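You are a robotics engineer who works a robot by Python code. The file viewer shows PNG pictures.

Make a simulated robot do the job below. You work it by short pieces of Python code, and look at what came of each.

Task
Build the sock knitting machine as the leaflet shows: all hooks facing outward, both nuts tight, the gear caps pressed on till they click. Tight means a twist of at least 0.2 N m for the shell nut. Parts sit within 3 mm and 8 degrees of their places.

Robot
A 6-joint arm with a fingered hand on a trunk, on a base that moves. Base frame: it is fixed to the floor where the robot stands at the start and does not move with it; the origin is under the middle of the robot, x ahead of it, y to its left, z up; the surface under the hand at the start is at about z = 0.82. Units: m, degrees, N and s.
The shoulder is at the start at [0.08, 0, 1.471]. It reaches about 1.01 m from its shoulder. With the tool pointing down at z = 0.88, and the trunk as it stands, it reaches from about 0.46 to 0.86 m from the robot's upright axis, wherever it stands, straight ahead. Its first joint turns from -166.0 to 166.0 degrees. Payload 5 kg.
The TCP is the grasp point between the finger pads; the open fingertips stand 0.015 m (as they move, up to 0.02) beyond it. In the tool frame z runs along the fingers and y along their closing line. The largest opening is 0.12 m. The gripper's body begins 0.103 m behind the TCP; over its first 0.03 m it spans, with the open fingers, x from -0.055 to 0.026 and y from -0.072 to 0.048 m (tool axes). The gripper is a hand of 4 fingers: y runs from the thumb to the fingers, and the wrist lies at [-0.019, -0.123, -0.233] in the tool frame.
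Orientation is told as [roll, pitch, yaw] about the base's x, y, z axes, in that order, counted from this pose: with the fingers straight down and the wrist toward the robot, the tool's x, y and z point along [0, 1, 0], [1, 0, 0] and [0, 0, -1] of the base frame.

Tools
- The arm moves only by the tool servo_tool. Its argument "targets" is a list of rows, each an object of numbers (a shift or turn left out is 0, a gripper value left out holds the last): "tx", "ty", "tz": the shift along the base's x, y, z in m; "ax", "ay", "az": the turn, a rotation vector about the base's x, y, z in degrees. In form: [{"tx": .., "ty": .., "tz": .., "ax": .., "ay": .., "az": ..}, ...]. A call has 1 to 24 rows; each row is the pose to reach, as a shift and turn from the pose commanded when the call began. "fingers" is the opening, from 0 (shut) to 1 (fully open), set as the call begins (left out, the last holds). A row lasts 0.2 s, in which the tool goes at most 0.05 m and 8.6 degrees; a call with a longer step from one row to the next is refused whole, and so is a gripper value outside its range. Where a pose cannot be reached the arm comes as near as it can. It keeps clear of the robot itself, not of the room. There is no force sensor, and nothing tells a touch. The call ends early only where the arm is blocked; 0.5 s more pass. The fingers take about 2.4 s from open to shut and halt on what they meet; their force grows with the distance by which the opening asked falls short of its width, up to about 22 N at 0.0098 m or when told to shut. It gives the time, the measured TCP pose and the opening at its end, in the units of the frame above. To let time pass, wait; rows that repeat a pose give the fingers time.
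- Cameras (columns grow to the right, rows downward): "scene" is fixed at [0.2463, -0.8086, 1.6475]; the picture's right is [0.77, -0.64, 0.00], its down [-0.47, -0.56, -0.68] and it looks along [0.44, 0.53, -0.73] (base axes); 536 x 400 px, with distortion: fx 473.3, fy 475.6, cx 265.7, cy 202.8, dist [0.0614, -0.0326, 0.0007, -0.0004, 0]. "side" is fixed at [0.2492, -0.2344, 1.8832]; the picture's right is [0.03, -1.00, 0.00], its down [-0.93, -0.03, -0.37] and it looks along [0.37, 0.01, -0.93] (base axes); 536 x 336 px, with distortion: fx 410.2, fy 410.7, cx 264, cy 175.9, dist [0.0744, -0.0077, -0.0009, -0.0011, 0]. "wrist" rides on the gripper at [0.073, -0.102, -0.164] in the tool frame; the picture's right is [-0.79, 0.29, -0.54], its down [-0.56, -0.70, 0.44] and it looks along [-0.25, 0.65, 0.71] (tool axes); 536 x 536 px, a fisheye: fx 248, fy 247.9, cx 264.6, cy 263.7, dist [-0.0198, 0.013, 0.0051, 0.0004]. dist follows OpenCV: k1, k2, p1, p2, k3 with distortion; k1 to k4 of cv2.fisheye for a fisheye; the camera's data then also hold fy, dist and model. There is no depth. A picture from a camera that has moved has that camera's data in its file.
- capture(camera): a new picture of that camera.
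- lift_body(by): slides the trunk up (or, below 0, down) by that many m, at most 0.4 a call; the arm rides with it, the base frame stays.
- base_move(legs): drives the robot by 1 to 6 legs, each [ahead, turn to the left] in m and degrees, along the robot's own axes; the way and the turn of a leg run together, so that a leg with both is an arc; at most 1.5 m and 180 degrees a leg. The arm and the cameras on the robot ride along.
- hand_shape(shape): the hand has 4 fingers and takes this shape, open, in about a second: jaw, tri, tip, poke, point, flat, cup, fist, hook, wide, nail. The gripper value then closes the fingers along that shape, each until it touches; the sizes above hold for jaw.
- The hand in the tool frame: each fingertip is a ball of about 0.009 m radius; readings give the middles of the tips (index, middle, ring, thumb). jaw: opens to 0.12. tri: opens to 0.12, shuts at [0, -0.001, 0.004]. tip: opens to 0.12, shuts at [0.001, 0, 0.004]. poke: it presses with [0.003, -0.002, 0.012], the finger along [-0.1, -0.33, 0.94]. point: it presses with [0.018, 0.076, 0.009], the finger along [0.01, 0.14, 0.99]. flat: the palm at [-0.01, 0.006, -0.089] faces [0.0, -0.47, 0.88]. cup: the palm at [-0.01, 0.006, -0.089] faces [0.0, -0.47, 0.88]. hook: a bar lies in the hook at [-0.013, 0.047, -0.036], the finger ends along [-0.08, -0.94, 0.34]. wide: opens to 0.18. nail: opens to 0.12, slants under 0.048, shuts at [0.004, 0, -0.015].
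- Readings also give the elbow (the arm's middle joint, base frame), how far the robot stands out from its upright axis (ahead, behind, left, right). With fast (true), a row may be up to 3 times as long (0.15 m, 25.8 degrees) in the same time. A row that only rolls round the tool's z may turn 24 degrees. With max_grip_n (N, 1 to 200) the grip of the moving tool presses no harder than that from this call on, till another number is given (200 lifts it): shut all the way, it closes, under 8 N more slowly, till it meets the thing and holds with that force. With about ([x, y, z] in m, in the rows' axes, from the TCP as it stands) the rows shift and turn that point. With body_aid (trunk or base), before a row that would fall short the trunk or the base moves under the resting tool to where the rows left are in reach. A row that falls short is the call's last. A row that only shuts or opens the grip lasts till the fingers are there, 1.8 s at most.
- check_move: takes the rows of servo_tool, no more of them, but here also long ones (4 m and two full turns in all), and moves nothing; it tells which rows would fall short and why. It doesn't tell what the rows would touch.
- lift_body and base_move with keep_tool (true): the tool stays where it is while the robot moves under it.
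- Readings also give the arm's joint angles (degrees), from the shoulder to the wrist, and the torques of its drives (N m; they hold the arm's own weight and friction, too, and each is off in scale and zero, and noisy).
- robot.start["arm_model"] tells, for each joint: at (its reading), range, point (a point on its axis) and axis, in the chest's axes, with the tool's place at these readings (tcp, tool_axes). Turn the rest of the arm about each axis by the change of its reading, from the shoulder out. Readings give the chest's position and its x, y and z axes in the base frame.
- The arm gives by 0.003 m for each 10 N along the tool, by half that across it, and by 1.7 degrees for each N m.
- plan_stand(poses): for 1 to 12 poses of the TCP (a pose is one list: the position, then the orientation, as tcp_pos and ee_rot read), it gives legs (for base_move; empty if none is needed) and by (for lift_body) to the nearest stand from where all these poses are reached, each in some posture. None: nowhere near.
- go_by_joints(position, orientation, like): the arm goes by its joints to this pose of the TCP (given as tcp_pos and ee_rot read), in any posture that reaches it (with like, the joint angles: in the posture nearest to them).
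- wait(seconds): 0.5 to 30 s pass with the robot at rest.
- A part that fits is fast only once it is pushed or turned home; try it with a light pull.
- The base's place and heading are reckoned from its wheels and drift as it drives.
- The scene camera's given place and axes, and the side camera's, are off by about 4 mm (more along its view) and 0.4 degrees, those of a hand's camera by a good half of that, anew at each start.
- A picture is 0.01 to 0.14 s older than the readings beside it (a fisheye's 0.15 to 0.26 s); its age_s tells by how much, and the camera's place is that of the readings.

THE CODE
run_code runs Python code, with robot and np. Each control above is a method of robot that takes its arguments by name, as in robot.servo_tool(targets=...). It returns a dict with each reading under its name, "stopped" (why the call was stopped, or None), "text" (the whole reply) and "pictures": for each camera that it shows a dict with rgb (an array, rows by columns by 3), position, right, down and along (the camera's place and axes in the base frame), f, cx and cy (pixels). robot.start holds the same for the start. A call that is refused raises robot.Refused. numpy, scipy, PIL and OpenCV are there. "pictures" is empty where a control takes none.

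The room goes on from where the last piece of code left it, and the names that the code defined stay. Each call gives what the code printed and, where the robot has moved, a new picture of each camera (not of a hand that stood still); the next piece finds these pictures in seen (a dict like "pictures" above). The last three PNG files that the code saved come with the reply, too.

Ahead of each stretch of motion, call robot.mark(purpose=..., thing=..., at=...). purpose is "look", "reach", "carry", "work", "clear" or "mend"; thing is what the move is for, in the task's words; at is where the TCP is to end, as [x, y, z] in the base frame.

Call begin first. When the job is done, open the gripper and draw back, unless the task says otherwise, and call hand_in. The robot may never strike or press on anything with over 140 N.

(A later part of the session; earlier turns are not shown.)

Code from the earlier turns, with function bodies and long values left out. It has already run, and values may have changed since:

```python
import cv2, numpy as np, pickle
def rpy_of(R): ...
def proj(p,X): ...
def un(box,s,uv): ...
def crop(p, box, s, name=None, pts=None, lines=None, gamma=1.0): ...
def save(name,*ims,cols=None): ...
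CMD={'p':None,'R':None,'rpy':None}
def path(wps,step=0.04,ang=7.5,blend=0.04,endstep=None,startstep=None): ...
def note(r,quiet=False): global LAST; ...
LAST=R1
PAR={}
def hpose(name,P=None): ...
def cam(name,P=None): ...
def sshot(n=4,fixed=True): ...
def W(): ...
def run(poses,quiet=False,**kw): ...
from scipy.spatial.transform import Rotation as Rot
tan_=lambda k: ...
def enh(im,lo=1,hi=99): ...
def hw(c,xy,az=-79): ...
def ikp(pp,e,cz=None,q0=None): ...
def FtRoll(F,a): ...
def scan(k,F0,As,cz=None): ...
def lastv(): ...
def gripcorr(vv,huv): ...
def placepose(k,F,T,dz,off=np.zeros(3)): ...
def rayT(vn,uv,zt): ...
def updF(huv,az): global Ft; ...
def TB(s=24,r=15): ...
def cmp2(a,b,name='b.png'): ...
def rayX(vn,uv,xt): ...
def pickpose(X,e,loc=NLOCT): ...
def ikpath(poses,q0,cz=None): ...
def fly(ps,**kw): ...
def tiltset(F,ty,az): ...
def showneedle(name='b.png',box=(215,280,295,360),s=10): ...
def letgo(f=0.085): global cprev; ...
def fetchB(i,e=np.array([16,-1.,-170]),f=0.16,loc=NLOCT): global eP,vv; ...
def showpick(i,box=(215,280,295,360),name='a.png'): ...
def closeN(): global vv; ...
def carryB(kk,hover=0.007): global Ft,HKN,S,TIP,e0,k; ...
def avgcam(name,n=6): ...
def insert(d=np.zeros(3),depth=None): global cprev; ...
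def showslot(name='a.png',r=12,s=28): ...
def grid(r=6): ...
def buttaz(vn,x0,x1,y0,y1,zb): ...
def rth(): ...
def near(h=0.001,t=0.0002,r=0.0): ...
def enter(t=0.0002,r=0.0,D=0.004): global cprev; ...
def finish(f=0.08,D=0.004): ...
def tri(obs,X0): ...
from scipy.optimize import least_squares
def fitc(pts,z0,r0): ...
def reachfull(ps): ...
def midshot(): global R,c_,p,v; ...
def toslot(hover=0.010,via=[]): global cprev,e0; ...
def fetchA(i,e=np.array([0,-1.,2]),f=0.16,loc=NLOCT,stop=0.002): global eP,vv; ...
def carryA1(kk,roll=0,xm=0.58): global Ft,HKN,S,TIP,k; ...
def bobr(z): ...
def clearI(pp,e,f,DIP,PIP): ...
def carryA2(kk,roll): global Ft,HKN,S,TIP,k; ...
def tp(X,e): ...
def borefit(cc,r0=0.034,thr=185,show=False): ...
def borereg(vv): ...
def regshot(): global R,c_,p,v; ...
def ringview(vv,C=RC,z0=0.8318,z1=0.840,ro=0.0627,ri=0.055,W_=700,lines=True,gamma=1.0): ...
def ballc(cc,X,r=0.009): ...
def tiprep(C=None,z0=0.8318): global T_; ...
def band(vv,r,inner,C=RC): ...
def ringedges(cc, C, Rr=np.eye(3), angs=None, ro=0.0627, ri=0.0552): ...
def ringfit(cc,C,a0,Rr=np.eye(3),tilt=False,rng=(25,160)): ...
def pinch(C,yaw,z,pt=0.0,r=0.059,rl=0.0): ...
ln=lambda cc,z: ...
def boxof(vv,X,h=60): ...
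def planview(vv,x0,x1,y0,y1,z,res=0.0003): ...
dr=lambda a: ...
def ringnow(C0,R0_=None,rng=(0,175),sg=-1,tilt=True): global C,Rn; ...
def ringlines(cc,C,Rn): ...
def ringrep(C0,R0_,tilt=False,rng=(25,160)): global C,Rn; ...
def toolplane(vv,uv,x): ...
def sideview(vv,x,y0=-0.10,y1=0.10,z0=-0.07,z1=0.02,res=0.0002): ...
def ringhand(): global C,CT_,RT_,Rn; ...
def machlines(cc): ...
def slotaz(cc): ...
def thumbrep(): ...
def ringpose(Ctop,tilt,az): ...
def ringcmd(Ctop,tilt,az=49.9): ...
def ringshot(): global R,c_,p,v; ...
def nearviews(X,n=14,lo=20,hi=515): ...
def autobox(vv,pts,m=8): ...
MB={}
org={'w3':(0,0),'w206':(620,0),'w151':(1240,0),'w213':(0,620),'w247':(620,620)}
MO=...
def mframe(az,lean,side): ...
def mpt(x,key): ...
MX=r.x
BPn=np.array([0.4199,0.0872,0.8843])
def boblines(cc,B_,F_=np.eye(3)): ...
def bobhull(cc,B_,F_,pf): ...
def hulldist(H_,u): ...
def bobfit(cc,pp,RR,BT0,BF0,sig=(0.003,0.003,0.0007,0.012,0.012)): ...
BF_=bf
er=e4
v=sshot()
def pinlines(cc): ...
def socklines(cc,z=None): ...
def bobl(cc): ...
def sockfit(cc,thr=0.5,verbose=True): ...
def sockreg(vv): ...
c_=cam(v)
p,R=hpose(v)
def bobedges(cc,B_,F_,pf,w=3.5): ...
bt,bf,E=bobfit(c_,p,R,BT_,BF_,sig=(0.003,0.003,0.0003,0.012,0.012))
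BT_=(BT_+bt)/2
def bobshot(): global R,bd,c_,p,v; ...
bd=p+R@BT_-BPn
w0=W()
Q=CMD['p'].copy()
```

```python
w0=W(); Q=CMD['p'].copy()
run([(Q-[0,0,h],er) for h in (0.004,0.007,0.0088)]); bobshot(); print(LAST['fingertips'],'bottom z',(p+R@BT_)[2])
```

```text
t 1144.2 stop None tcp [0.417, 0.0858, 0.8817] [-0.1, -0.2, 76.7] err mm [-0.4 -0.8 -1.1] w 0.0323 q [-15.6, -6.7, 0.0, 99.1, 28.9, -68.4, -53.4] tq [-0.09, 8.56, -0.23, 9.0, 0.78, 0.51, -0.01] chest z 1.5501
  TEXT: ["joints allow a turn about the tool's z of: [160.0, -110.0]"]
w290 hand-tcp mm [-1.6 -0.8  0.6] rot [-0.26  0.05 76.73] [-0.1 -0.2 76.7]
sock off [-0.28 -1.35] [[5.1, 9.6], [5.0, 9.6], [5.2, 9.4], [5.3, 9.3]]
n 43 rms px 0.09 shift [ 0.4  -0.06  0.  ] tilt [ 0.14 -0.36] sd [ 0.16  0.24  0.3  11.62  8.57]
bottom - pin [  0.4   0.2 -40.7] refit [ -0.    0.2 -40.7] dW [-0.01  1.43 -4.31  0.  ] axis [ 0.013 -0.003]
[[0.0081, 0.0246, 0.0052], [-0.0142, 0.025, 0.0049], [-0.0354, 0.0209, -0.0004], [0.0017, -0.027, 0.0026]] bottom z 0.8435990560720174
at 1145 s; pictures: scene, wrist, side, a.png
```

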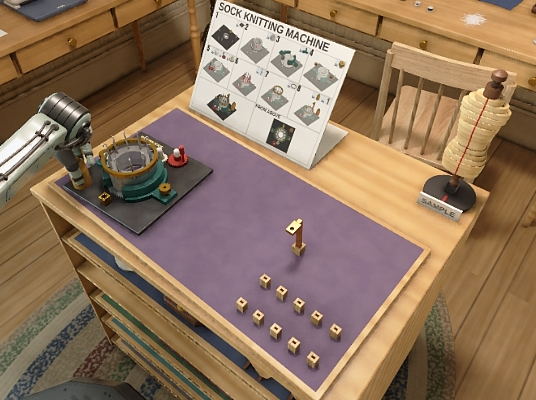

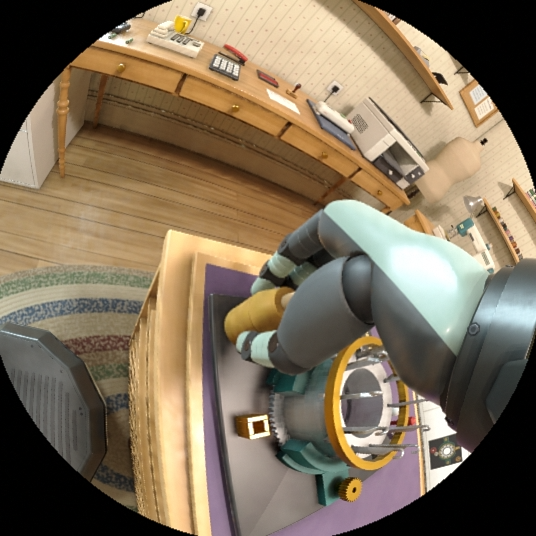

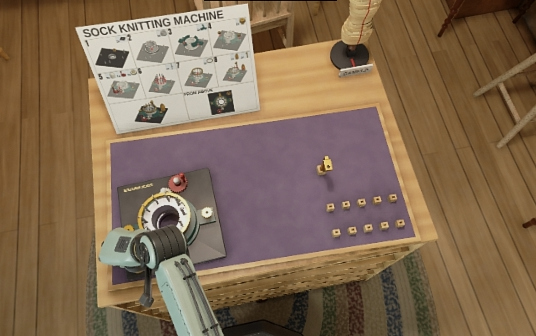

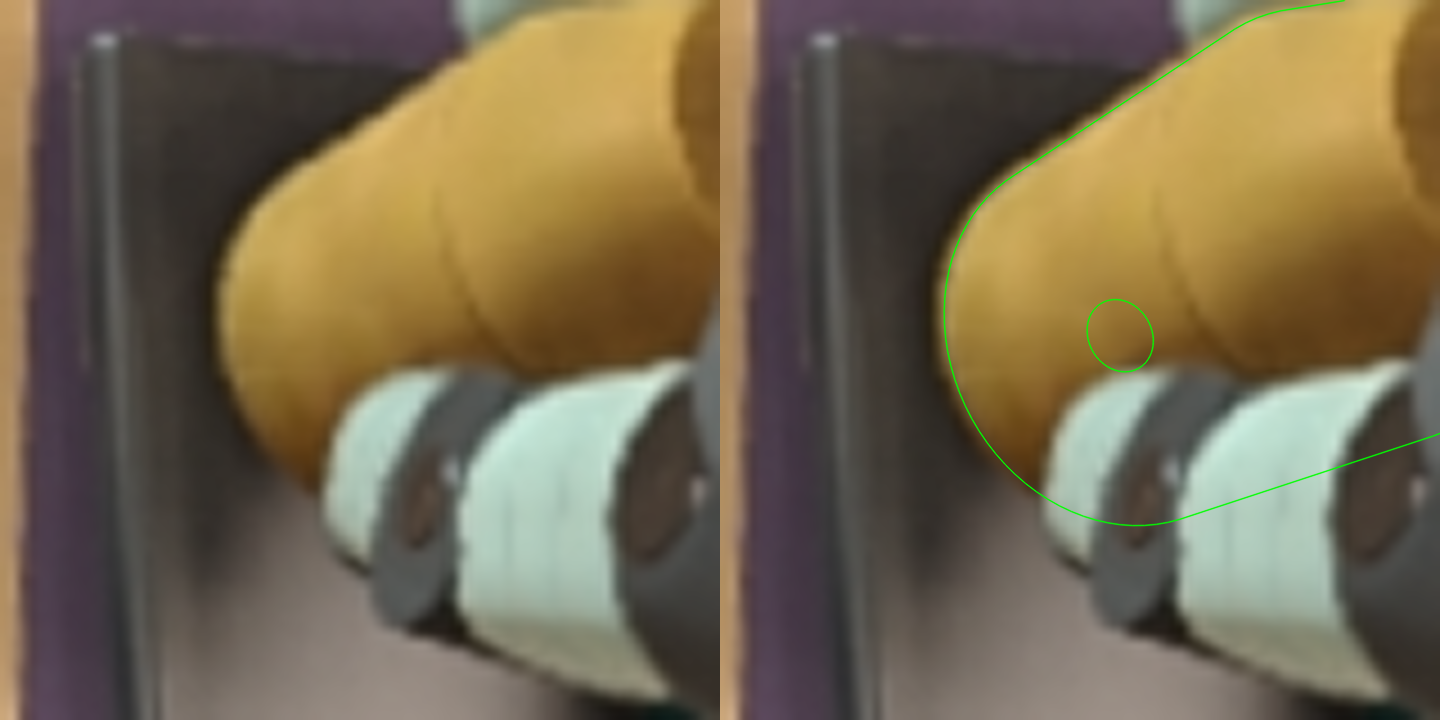

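```python
robot.mark(purpose='clear',thing='bobbin',at=[0.417,0.086,0.99])
Q=CMD['p'].copy()
run([(Q+[0,0,0.0008],er),(Q+[0,0,0.001],er),(Q+[0,0,0.003],er),(Q+[0,0,0.015],er),(Q+[0,0,0.04],er),(Q+[0,0,0.07],er)],fingers=0.46,quiet=True)
v=sshot(); sockreg(v); c_=cam(v); p,R=hpose(v)
B1=np.r_[BPn[:2],0.8445]; BPROF=[(0,0.0206),(0.0444,0.0208),(0.0701,0.0138),(0.0701,0.0077),(0.0818,0.0061)]
save('a.png',crop(c_,(185,280,285,380),7),crop(c_,(185,280,285,380),7,lines=boblines(c_,B1)))
MT=MX[:3].copy(); em=np.array([-1.7,0,-79.]); GMh=MT+0.0175*dr(190.8)+[0,0,0.035]
ps1=path([(Q+[0.01,-0.008,0.112],er-[0,0,4]),(np.array([0.56,-0.07,1.01]),np.array([0,0,15.]))],blend=0.02,ang=8.3)
P_=CMD['p'].copy(); E_=CMD['rpy'].copy(); CMD['p'],CMD['rpy']=ps1[-1]
ps2=path([(np.array([0.655,-0.33,1.0]),np.array([-1,0,-66.])),(GMh,em)],blend=0.03,ang=8.3,endstep=0.012); CMD['p'],CMD['rpy']=P_,E_
print(len(ps1),len(ps2),reachfull(ps1+ps2))
q0=np.array(LAST['joint angles'])
for a_,e_ in ps1+ps2: q0,er_=ikp(a_,e_,1.55,q0); print(q0.round(0).astype(int).tolist(),end=' ')
```

```text
w291 hand-tcp mm [-1.  -0.5  0.2] rot [-0.04  0.1  76.77] [-0.1 -0.1 76.7]
sock off [-0.74 -0.41] [[4.9, 9.8], [5.3, 9.3], [5.2, 9.5], [5.1, 9.5]]
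10 13 every row is in reach
fingertips at the last pose, as now bent (base frame): [[0.679, -0.415, 0.963], [0.658, -0.42, 0.965], [0.636, -0.424, 0.969], [0.657, -0.344, 0.964]]
[-15, -6, 0, 113, 27, -81, -46] [-14, -6, 0, 116, 25, -84, -42] [-11, -6, 0, 118, 23, -82, -37] [-8, -7, 0, 119, 20, -81, -32] [-6, -7, 0, 119, 17, -79, -26] [-4, -6, 0, 119, 13, -78, -20] [-3, -6, 0, 119, 9, -77, -14] [-1, -5, 0, 118, 6, -77, -9] [0, -4, 0, 118, 3, -77, -4] [0, -3, 0, 117, 1, -77, -2] [1, -3, 0, 117, 0, -77, 1] [2, -3, 0, 117, -4, -77, 5] [4, -3, 0, 116, -8, -77, 11] [5, -1, 0, 115, -12, -78, 18] [7, 0, 0, 113, -16, -79, 24] [8, 2, 0, 110, -19, -81, 30] [10, 4, 0, 108, -23, -82, 36] [12, 7, 0, 104, -26, -84, 42] [13, 10, 0, 100, -29, -86, 48] [15, 13, 0, 96, -31, -88, 54] [17, 16, 0, 90, -33, -89, 60] [19, 19, 0, 84, -35, -89, 65] [20, 21, 0, 79, -35, -88, 68]
at 1148 s; pictures: scene, wrist, side, a.png
```

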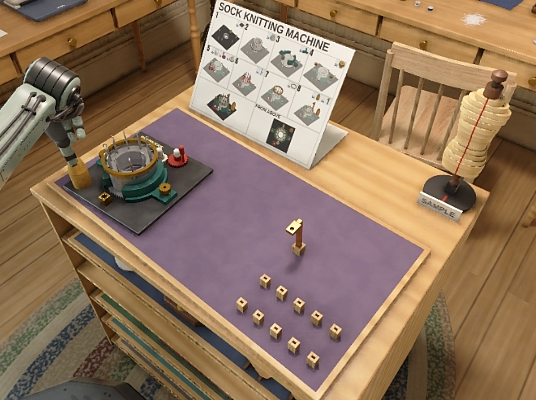

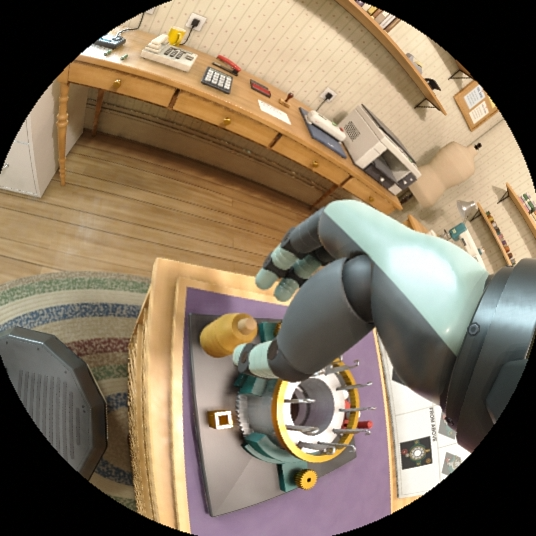

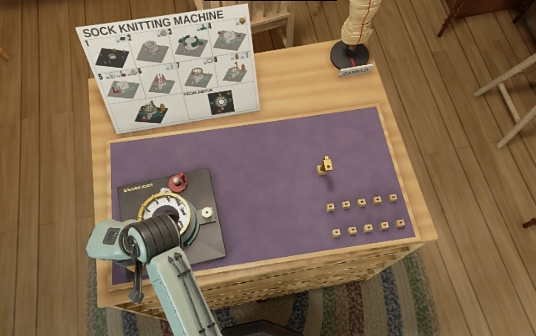

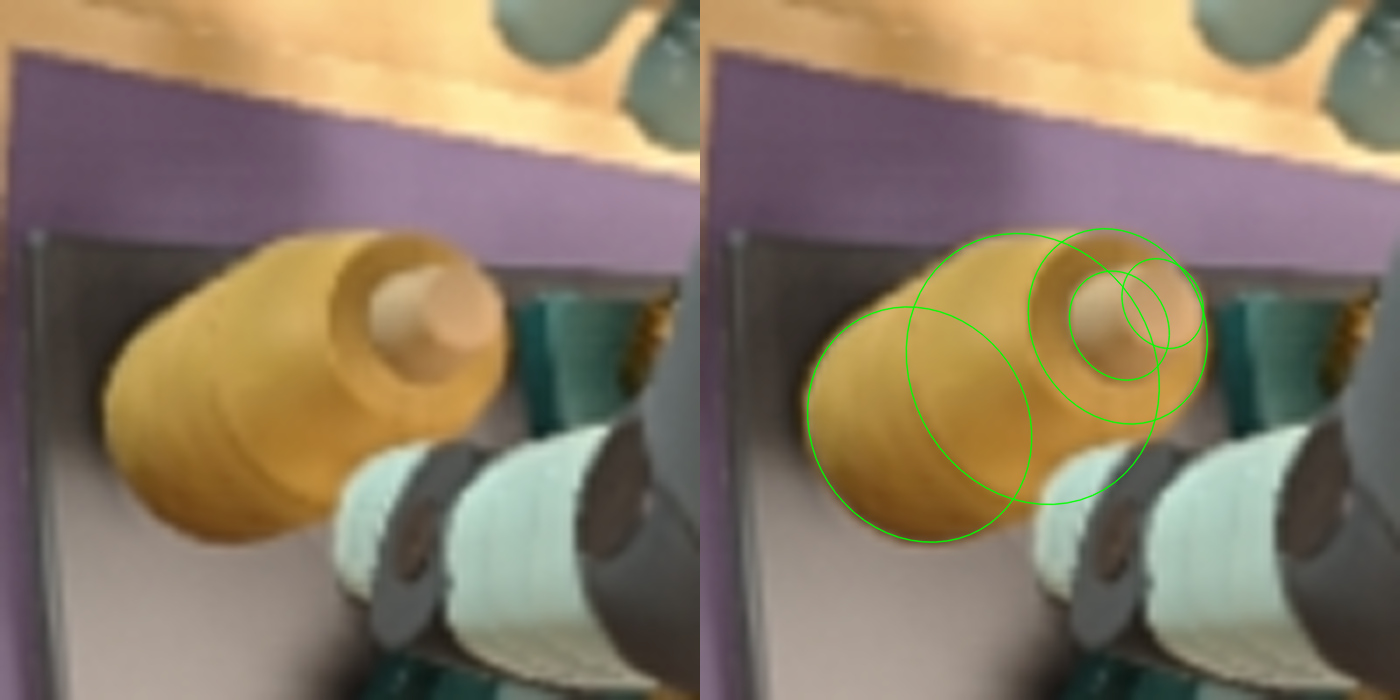

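```python
robot.mark(purpose='reach',thing='mast',at=[0.666,-0.381,0.935])
print([a_.round(3).tolist() for a_,e_ in ps1[:4]])
run(ps1,fingers=0.9,max_grip_n=12,quiet=True)
r=robot.hand_shape(shape='tri'); note(r,quiet=True)
run(ps2,fingers=0.28); er=em
v=sshot(); c_=cam(v); p,R=hpose(v); print(LAST['fingertips'],LAST['grip_width']); w0=W()
def mastsegs(O,F_,a=0.00485,L=0.0324,b=0.0088,t=0.0072,H=0.103):
    sq=lambda s0,s1,w,z:np.array([[s0,-w,z],[s1,-w,z],[s1,w,z],[s0,w,z],[s0,-w,z]])
    Ls=[sq(-a,a,a,0),sq(-a,a,a,-H),sq(a,L,b,0),sq(a,L,b,-t)]+[np.linspace([i*a,j*a,0],[i*a,j*a,-H],12) for i in (-1,1) for j in (-1,1)]
    return [O+l@F_.T for l in Ls]
def mastlines(cc,O,F_): return [proj(cc,l) for l in mastsegs(O,F_)]
FM=mframe(190.8,4.0,0.8)
b=autobox(v,np.vstack(mastsegs(MT,FM)),12); print(b)
save('a.png',crop(c_,b,9),crop(c_,b,9,lines=mastlines(c_,MT,FM)))
```

```text
[[0.421, 0.083, 0.97], [0.432, 0.074, 0.994], [0.45, 0.053, 0.997], [0.469, 0.032, 1.0]]
t 1154.5 stop None tcp [0.6643, -0.3822, 0.9679] [-1.9, 0.0, -78.9] err mm [-1.4 -1.  -1.9] w 0.0333 q [20.3, 20.4, 0.0, 79.6, -35.4, -88.6, 68.1] tq [-0.4, 21.24, -0.32, 9.79, -0.76, 0.47, 0.07] chest z 1.55
  TEXT: ["joints allow a turn about the tool's z of: [70.0, -170.0]"]
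w292 hand-tcp mm [ 0.9 -0.6  0.4] rot [ -1.98   0.09 -78.92] [ -1.9  -0.1 -78.8]
[[0.0108, 0.0264, 0.0059], [-0.0111, 0.0252, 0.0051], [-0.0329, -0.0081, -0.065], [0.0004, -0.027, 0.0032]] 0.0333
(np.int64(169), np.int64(295), np.int64(268), np.int64(354))
at 1155 s; pictures: scene, wrist, side, a.png
```

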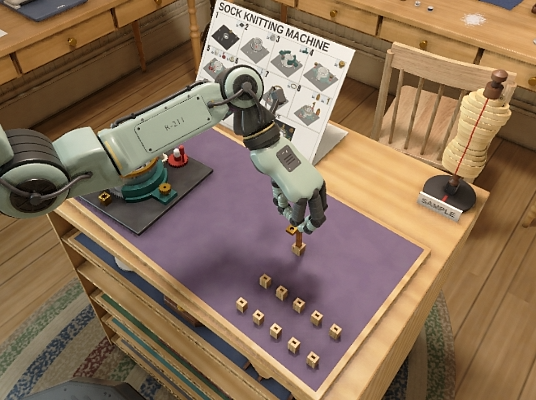

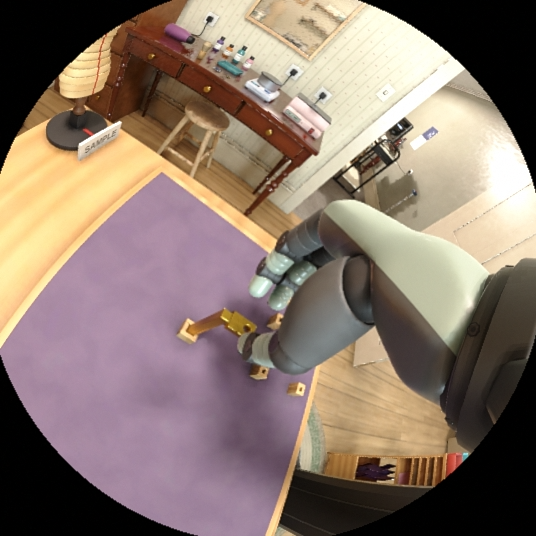

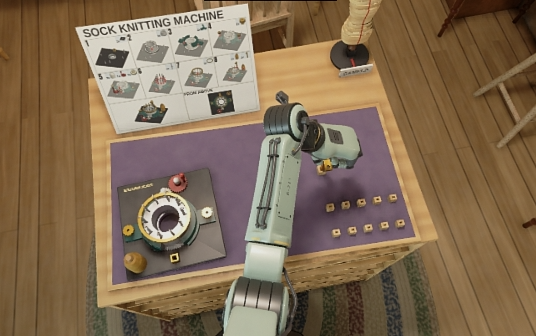

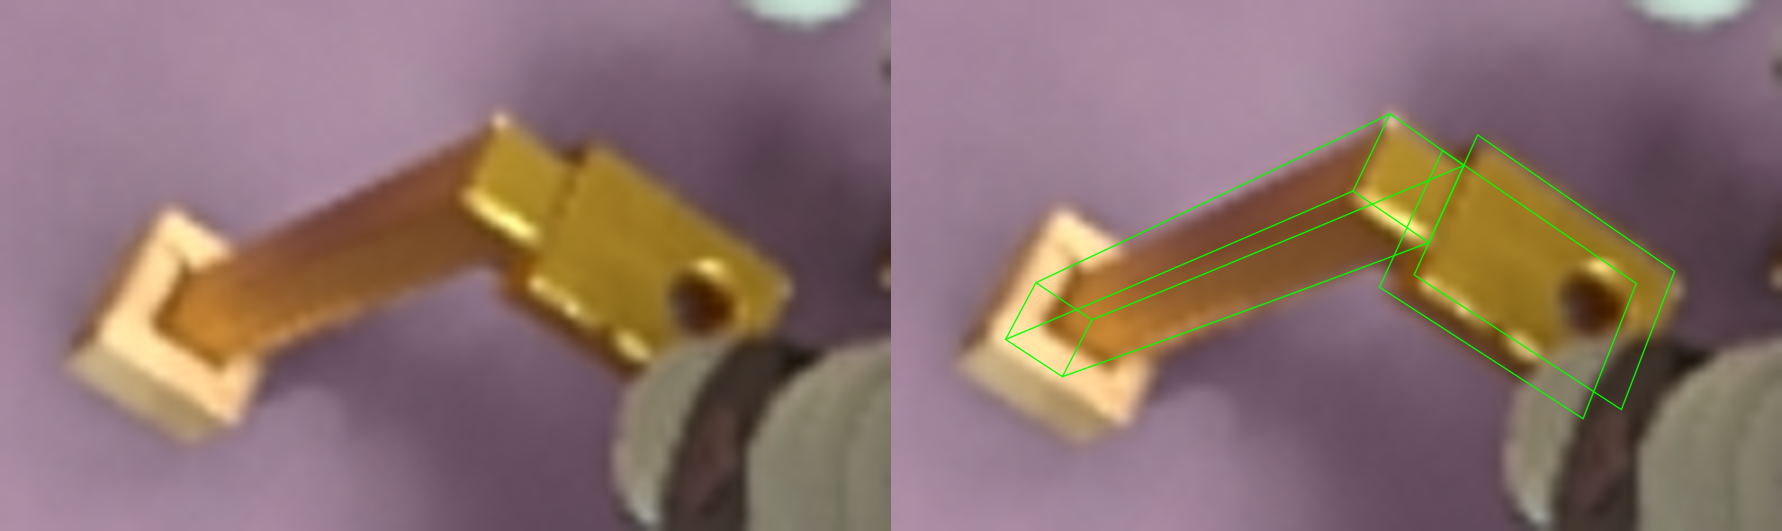

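```python
bM=b; MO['w292']=[(('post',-1,1),(500,116)),(('post',-1,-1),(461,196)),(('pl',-1,1),(595,145)),(('pl',-1,-1),(527,289)),(('pl',1,1),(793,286)),(('pb',-1,-1),(496,293)),(('ho',-1,1),(171,205)),(('ho',-1,-1),(97,339)),(('ho',1,-1),(236,426))]
MB['w292']=(bM,9); org['w292']=(0,0); cams={vv:cam(vv) for vv in MO}
def f(x):
    r=[]
    for i,vv in enumerate(MO):
        d=x[15+3*i:18+3*i]; b,s=MB[vv]
        for key,uv in MO[vv]: r+=list((proj(cams[vv],(mpt(x,key)+d)[None])[0]-un(b,s,(uv[0]-org[vv][0],uv[1]-org[vv][1])))/0.5)
        r+=list(d/0.001)
    F_=mframe(x[3],x[13],x[14]); ax=x[:3]+F_[:,2]*(0.8415-x[2])/F_[2,2]
    return np.array(r+list((ax[:2]-x[10:12])/0.0003))
r=least_squares(f,np.r_[MX,0,0,0],x_scale=[.001]*3+[1]+[.001]*8+[1]*3+[.001]*18,loss='soft_l1',f_scale=2); MX2=r.x
print('top',MX2[:3].round(4),'az',MX2[3].round(1),'a,L,b,t,h',(MX2[4:9]*1000).round(2),'holder',MX2[9:13].round(4),'lean',MX2[13:15].round(2),'rms',r.fun.std().round(2)); print((MX2[15:].reshape(-1,3)*1000).round(1).tolist())
MT=MX2[:3]+MX2[-3:]; FM=mframe(MX2[3],MX2[13],MX2[14])
Rw=FM@np.array([[-1,0,0],[0,1,0],[0,0,-1.]]).T   # tool axes aligned with the mast
Rw=Rw@Rot.from_rotvec([0,np.radians(-5),0]).as_matrix(); print(rpy_of(Rw))
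Xg=MT+FM@[0.0182,0,-0.0040]; TL3=np.array([0.0,-0.0003,0.0047])
Pg=Xg-Rw@TL3; print(Pg,p,'post foot in tool',Rw.T@(MT+FM@[0,0,-0.103]-Pg))
```

```text
top [ 0.6826 -0.3777  0.9346] az 190.8 a,L,b,t,h [ 4.86 32.45  8.81  6.73 10.57] holder [  0.8507   0.6893  -0.3767 191.7064] lean [4.2  0.26] rms 1.54
[[1.9, 0.3, 0.4], [-0.9, -0.2, 0.7], [0.5, -2.3, -1.3], [0.5, 0.6, -0.0], [-1.2, 0.6, -0.2], [-0.5, 0.3, 0.7]]
[ -0.7956  -0.2603 -79.2122]
[ 0.6647 -0.381   0.9346] [ 0.6645 -0.3818  0.9678] post foot in tool [ 0.0268 -0.0003  0.1017]
at 1155 s; pictures: none, as the robot has not moved
```

```python
er=np.array([-0.7,-0.5,-79.3]); Q=CMD['p']+(Pg+[0,0,0.0003]-p)
run([(Q+[0,0,h],er) for h in (0.024,0.012,0.004,0)],quiet=True)
v=sshot(); c_=cam(v); p,R=hpose(v); T_=(p+np.array(LAST['fingertips'])@R.T-MT)@FM; print('tips in mast frame',(T_*1000).round(1).tolist())
ok=np.all(np.abs(T_[[0,1,3],2]+0.0037)<0.0028) and abs((T_[0,0]+T_[1,0])/2-0.0182)<0.0015
cpre=c_; ppre,Rpre=p,R
if ok:
    run([(Q,er)],fingers=0,max_grip_n=12)
    v=sshot(); c_=cam(v); p,R=hpose(v); T_=(p+np.array(LAST['fingertips'])@R.T-MT)@FM; print('tips in mast frame',(T_*1000).round(1).tolist(),LAST['grip_width'],'dW',W()-w0)
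save('a.png',crop(cpre,(180,270,290,350),8,lines=mastlines(cpre,MT,FM)),crop(c_,(180,270,290,350),8,lines=mastlines(c_,MT,FM)))
```

```text
w293 hand-tcp mm [ 1.  -0.7 -0.9] rot [ -0.86  -0.36 -79.42] [ -0.8  -0.5 -79.5]
tips in mast frame [[6.5, 26.0, -4.2], [28.2, 24.7, -1.4], [43.7, -8.9, 70.2], [16.4, -27.5, -0.7]]
at 1157 s; pictures: scene, wrist, side, a.png
```

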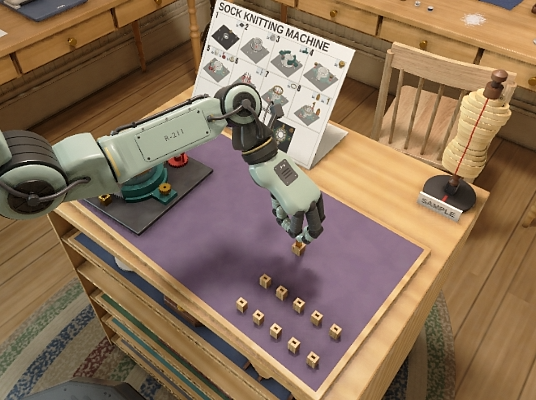

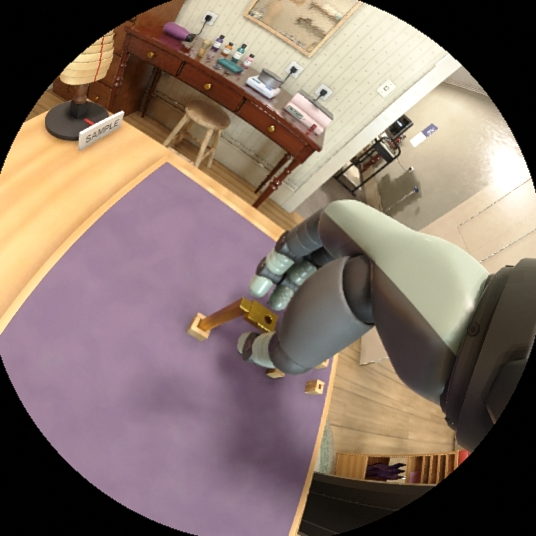

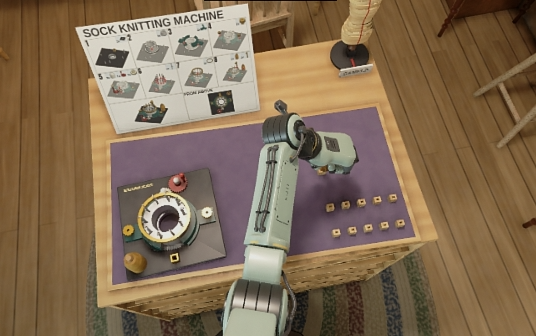

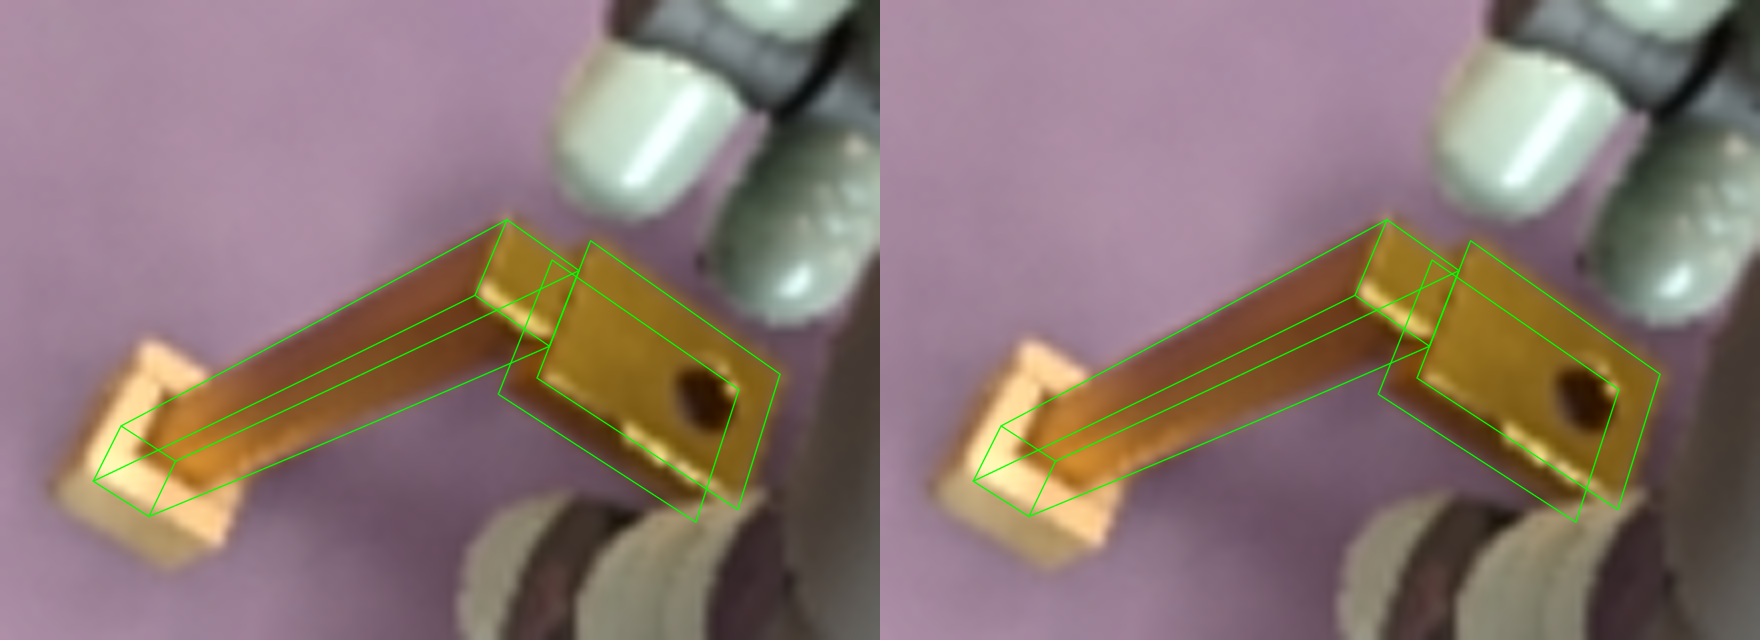

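```python
er=np.array([0.6,-2.3,-79.3]); Q=CMD['p']+0.0009*dr(190.8)+[0,0,-0.0015]+0.0006*dr(280.8)
run([(Q,er)],quiet=True)
run([(Q,er)],fingers=0,max_grip_n=12)
v=sshot(); c_=cam(v); p,R=hpose(v); T_=(p+np.array(LAST['fingertips'])@R.T-MT)@FM; print('tips in mast frame',(T_*1000).round(1).tolist(),LAST['grip_width'],'dW',W()-w0)
save('a.png',crop(c_,(180,270,290,350),8),crop(c_,(180,270,290,350),8,lines=mastlines(c_,MT,FM)))
```

```text
t 1158.5 stop None tcp [0.6645, -0.3812, 0.934] [0.4, -2.1, -79.5] err mm [-0.6 -0.  -1.5] w 0.0159 q [19.5, 18.6, 0.0, 75.7, -37.2, -82.3, 74.0] tq [0.3, 21.73, -0.12, 10.32, -0.95, 0.47, 0.09] chest z 1.55
  TEXT: ["joints allow a turn about the tool's z of: [60.0, -170.0]"]
w294 hand-tcp mm [ 0.2  0.5 -0.5] rot [  0.47  -1.92 -79.49] [  0.6  -2.1 -79.5]
tips in mast frame [[6.4, 15.7, -4.6], [29.8, 15.6, -2.4], [46.2, -8.3, 75.5], [17.1, -16.6, -3.6]] 0.0146 dW [-0.06 -0.01  0.72 -0.03]
at 1159 s; pictures: scene, wrist, side, a.png
```

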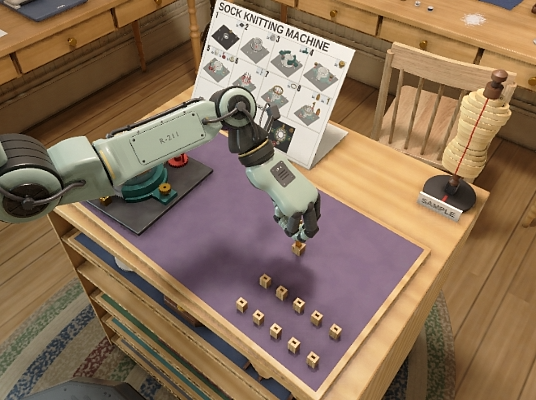

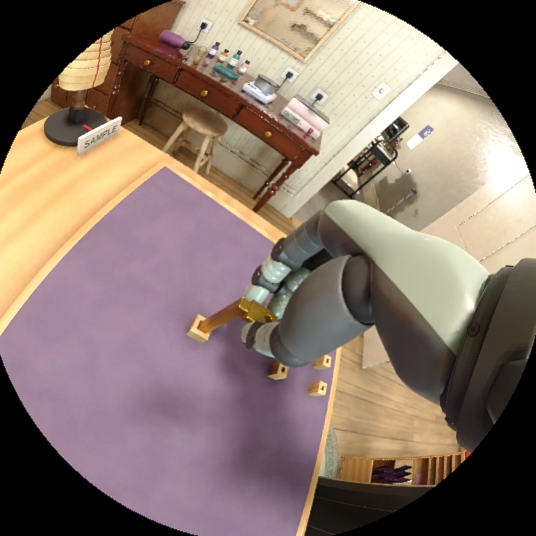

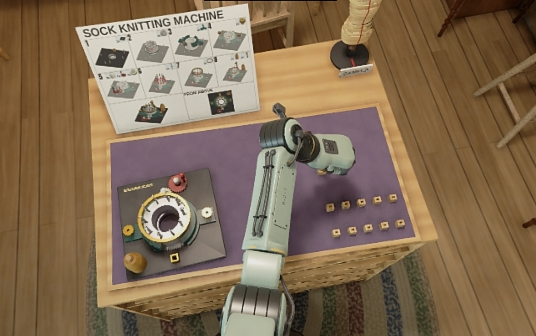

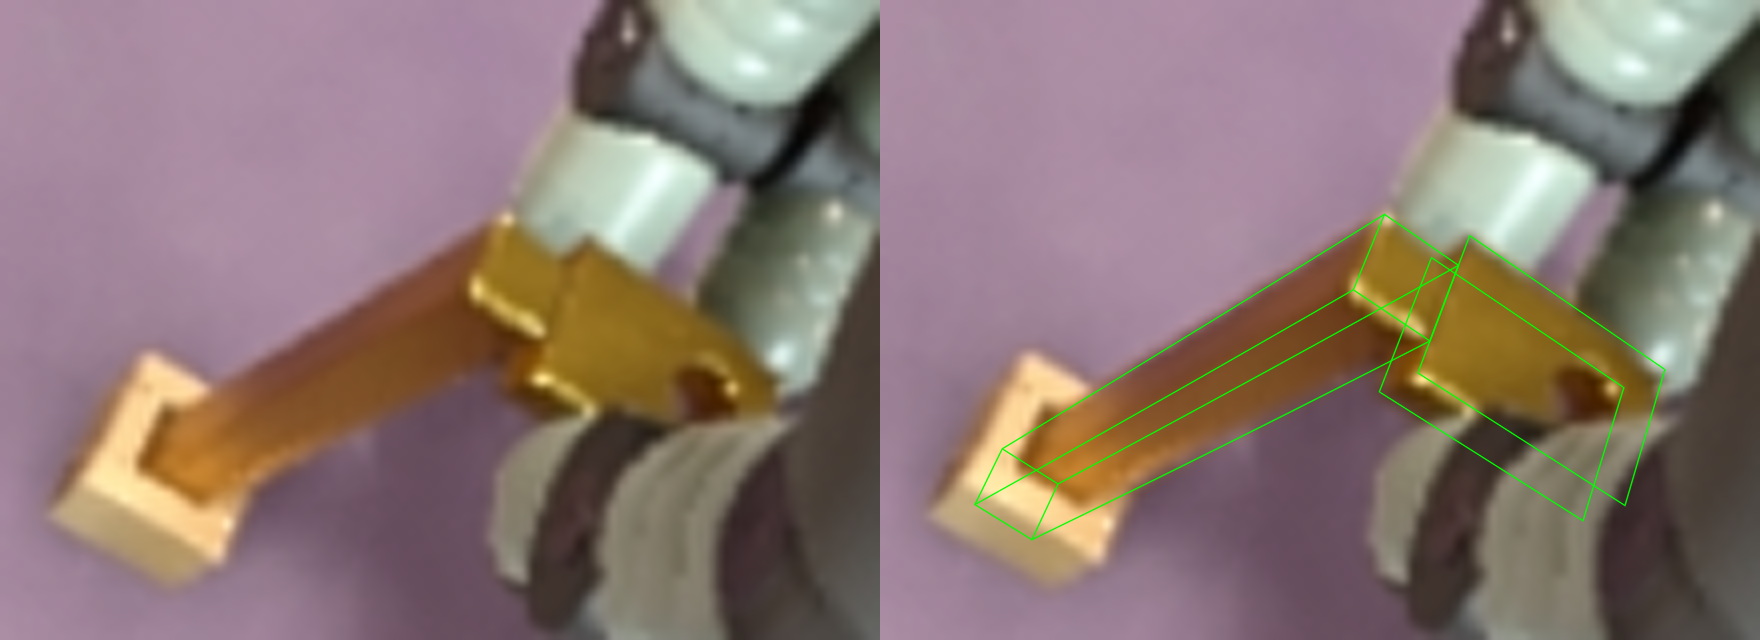

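```python
robot.mark(purpose='carry',thing='mast',at=[0.452,0.0,0.95])
MT_=R.T@(MT-p); MF_=R.T@FM; cprev=c_; Q=CMD['p'].copy(); w0=W(); ax=FM[:,2]
run([(Q+h*ax,er) for h in (0.003,0.009,0.018,0.030,0.045)]+[(Q+0.058*ax+[-0.002,0.012,0],er+[0,0,4]),(Q+0.066*ax+[-0.005,0.030,0],er+[0,0,10])]); er=er+[0,0,10]
v=sshot(); c_=cam(v); p,R=hpose(v); print(LAST['fingertips'],LAST['grip_width'],'dW',W()-w0)
save('a.png',crop(c_,(185,285,290,350),8),crop(c_,(185,285,290,350),8,lines=mastlines(c_,p+R@MT_,R@MF_)))
```

```text
t 1161.1 stop None tcp [0.6533, -0.3522, 0.9975] [0.7, -2.4, -69.6] err mm [-2.  -0.4 -3.8] w 0.014 q [17.5, 14.3, 0.0, 92.7, -34.8, -87.7, 60.3] tq [0.75, 20.03, -0.21, 11.37, -0.74, 0.84, 0.14] chest z 1.5487
  TEXT: ["joints allow a turn about the tool's z of: [60.0, -220.0]"]
w295 hand-tcp mm [1.5 0.5 1.1] rot [  0.52  -2.32 -69.53] [  0.7  -2.4 -69.7]
[[0.0118, 0.0151, 0.0045], [-0.0117, 0.0152, 0.0038], [-0.033, -0.004, -0.0782], [0.0009, -0.0171, 0.0032]] 0.014 dW [ 0.26  0.2   0.51 -0.03]
at 1162 s; pictures: scene, wrist, side, a.png
```

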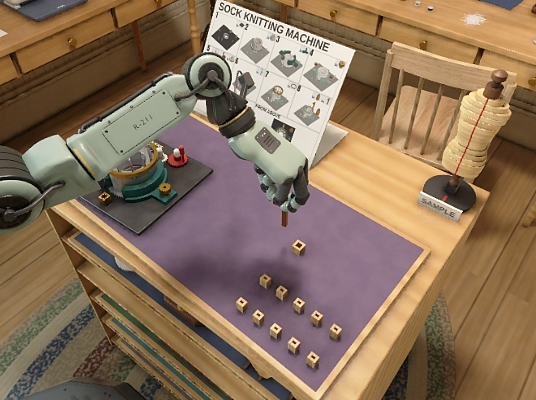

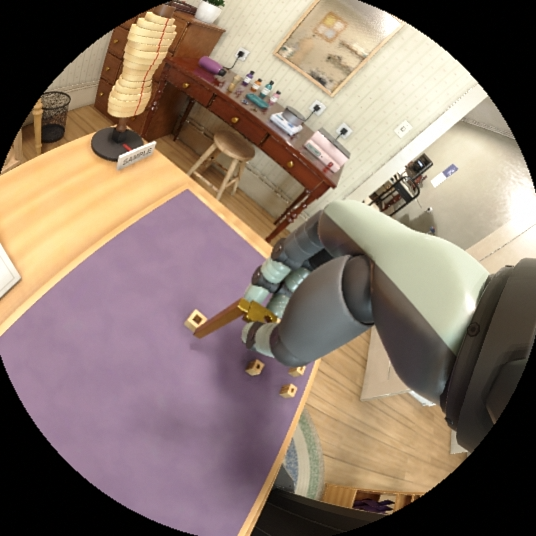

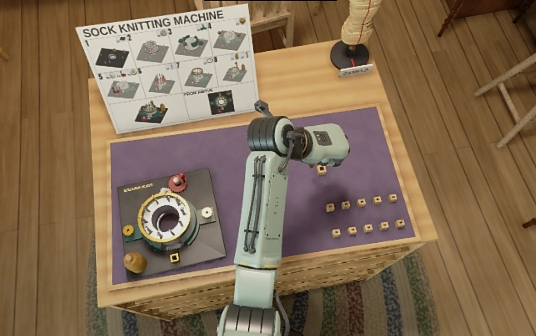

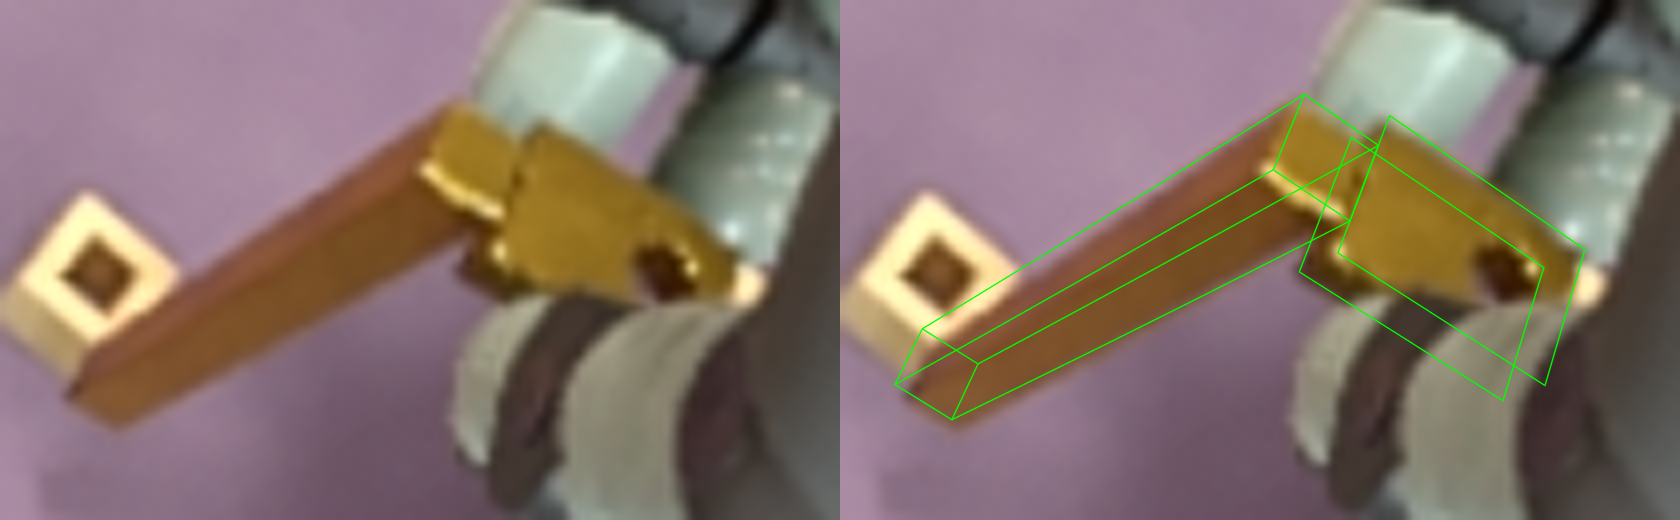

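```python
import inspect
print(v, p, rpy_of(R))
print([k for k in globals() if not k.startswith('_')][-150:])
c_=cam(v)
ls=mastlines(c_,p+R@MT_,R@MF_)
crop(c_,(150,230,350,400),5,name='a.png')
crop(c_,(150,230,350,400),5,name='b.png',lines=ls)
print(PAR.keys())
```

```text
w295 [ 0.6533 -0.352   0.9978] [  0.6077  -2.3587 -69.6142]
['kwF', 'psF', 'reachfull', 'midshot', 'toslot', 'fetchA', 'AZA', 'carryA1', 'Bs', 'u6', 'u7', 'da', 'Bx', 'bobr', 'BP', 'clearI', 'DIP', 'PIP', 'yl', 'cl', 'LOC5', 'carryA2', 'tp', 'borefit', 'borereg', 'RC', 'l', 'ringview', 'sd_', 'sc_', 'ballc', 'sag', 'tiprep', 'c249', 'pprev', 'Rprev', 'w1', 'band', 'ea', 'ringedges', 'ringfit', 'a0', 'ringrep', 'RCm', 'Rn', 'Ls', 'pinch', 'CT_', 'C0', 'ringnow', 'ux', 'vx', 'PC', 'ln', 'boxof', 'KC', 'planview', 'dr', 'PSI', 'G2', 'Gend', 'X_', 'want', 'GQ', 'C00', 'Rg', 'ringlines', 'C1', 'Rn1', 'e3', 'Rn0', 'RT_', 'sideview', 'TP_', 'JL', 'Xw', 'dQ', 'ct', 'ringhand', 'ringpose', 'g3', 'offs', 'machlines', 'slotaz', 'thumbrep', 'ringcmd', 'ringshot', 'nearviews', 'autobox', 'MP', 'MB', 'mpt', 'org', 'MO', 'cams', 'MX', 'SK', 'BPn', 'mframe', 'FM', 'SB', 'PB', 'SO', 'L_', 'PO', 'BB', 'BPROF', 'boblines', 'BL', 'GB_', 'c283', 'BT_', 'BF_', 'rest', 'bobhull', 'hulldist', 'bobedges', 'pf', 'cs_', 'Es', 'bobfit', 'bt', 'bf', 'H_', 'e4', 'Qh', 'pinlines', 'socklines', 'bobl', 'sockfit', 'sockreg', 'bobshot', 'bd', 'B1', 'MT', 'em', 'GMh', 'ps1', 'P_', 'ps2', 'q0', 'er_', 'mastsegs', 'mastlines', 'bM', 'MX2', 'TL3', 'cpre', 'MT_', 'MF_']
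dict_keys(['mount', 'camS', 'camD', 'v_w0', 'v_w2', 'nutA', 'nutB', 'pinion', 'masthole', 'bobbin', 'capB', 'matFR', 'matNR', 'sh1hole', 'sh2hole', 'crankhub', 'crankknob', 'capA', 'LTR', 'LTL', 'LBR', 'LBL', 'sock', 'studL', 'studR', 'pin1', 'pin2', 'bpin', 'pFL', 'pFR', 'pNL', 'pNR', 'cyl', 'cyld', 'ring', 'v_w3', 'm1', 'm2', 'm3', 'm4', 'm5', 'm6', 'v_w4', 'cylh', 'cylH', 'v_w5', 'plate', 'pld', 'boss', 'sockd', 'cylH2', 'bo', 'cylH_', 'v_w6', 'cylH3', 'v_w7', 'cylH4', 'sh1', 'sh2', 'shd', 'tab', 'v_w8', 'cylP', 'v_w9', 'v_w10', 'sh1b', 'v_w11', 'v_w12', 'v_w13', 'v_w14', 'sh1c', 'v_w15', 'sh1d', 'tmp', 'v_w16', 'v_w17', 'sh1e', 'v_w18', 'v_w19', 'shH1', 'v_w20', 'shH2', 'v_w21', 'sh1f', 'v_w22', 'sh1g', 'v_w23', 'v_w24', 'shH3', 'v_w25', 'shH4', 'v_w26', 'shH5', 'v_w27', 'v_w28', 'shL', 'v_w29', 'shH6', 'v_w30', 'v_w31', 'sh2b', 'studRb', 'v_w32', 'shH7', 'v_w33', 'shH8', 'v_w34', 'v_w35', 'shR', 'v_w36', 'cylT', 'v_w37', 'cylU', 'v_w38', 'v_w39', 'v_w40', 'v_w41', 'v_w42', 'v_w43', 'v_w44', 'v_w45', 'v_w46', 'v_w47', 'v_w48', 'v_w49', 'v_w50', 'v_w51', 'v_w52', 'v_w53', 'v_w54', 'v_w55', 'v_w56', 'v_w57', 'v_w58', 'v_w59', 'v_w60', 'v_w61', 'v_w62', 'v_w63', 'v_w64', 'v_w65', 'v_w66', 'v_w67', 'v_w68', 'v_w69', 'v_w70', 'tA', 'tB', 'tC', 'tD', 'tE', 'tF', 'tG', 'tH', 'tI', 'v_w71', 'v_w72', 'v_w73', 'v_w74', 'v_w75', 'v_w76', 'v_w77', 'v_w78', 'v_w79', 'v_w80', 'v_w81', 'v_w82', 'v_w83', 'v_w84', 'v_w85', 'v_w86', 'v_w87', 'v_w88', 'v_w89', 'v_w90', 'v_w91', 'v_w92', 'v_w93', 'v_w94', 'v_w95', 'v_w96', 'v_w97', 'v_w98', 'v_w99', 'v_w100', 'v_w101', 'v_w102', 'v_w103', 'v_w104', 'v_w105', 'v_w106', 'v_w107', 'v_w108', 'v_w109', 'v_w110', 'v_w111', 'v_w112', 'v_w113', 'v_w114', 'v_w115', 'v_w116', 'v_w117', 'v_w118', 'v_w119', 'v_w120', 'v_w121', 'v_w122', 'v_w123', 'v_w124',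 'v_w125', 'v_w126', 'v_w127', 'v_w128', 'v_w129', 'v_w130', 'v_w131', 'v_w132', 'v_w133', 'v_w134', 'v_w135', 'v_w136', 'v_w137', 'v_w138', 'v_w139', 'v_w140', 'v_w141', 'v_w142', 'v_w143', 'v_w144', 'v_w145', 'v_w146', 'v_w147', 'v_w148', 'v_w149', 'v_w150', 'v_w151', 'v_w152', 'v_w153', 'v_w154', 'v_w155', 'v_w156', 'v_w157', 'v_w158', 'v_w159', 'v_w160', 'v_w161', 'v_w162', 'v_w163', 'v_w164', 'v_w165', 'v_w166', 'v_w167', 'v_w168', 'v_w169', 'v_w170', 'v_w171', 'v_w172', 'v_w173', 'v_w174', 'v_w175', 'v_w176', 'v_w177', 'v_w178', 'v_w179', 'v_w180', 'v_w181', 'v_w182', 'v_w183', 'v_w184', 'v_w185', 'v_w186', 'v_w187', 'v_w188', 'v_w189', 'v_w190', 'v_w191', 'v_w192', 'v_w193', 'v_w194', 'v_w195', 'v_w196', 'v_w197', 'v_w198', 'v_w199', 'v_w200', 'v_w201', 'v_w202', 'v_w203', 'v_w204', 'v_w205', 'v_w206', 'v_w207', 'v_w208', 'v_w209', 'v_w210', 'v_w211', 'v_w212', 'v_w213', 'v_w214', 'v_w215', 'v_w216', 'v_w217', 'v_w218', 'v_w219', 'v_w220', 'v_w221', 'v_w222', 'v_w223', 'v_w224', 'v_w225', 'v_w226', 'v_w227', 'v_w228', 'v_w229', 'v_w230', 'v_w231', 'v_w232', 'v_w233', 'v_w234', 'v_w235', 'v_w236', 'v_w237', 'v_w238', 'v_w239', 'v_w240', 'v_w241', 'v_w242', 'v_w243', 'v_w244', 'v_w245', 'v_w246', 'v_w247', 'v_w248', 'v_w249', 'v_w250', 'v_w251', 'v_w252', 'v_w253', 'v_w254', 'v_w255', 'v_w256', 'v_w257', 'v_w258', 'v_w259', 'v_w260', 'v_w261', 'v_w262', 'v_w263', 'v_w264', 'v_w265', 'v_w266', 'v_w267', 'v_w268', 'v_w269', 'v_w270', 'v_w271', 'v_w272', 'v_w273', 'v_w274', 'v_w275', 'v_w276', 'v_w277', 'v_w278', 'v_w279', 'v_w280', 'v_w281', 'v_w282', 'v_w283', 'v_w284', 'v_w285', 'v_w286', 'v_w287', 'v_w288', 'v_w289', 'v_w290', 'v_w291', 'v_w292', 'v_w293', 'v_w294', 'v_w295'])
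at 1162 s; pictures: a.png, b.png
```

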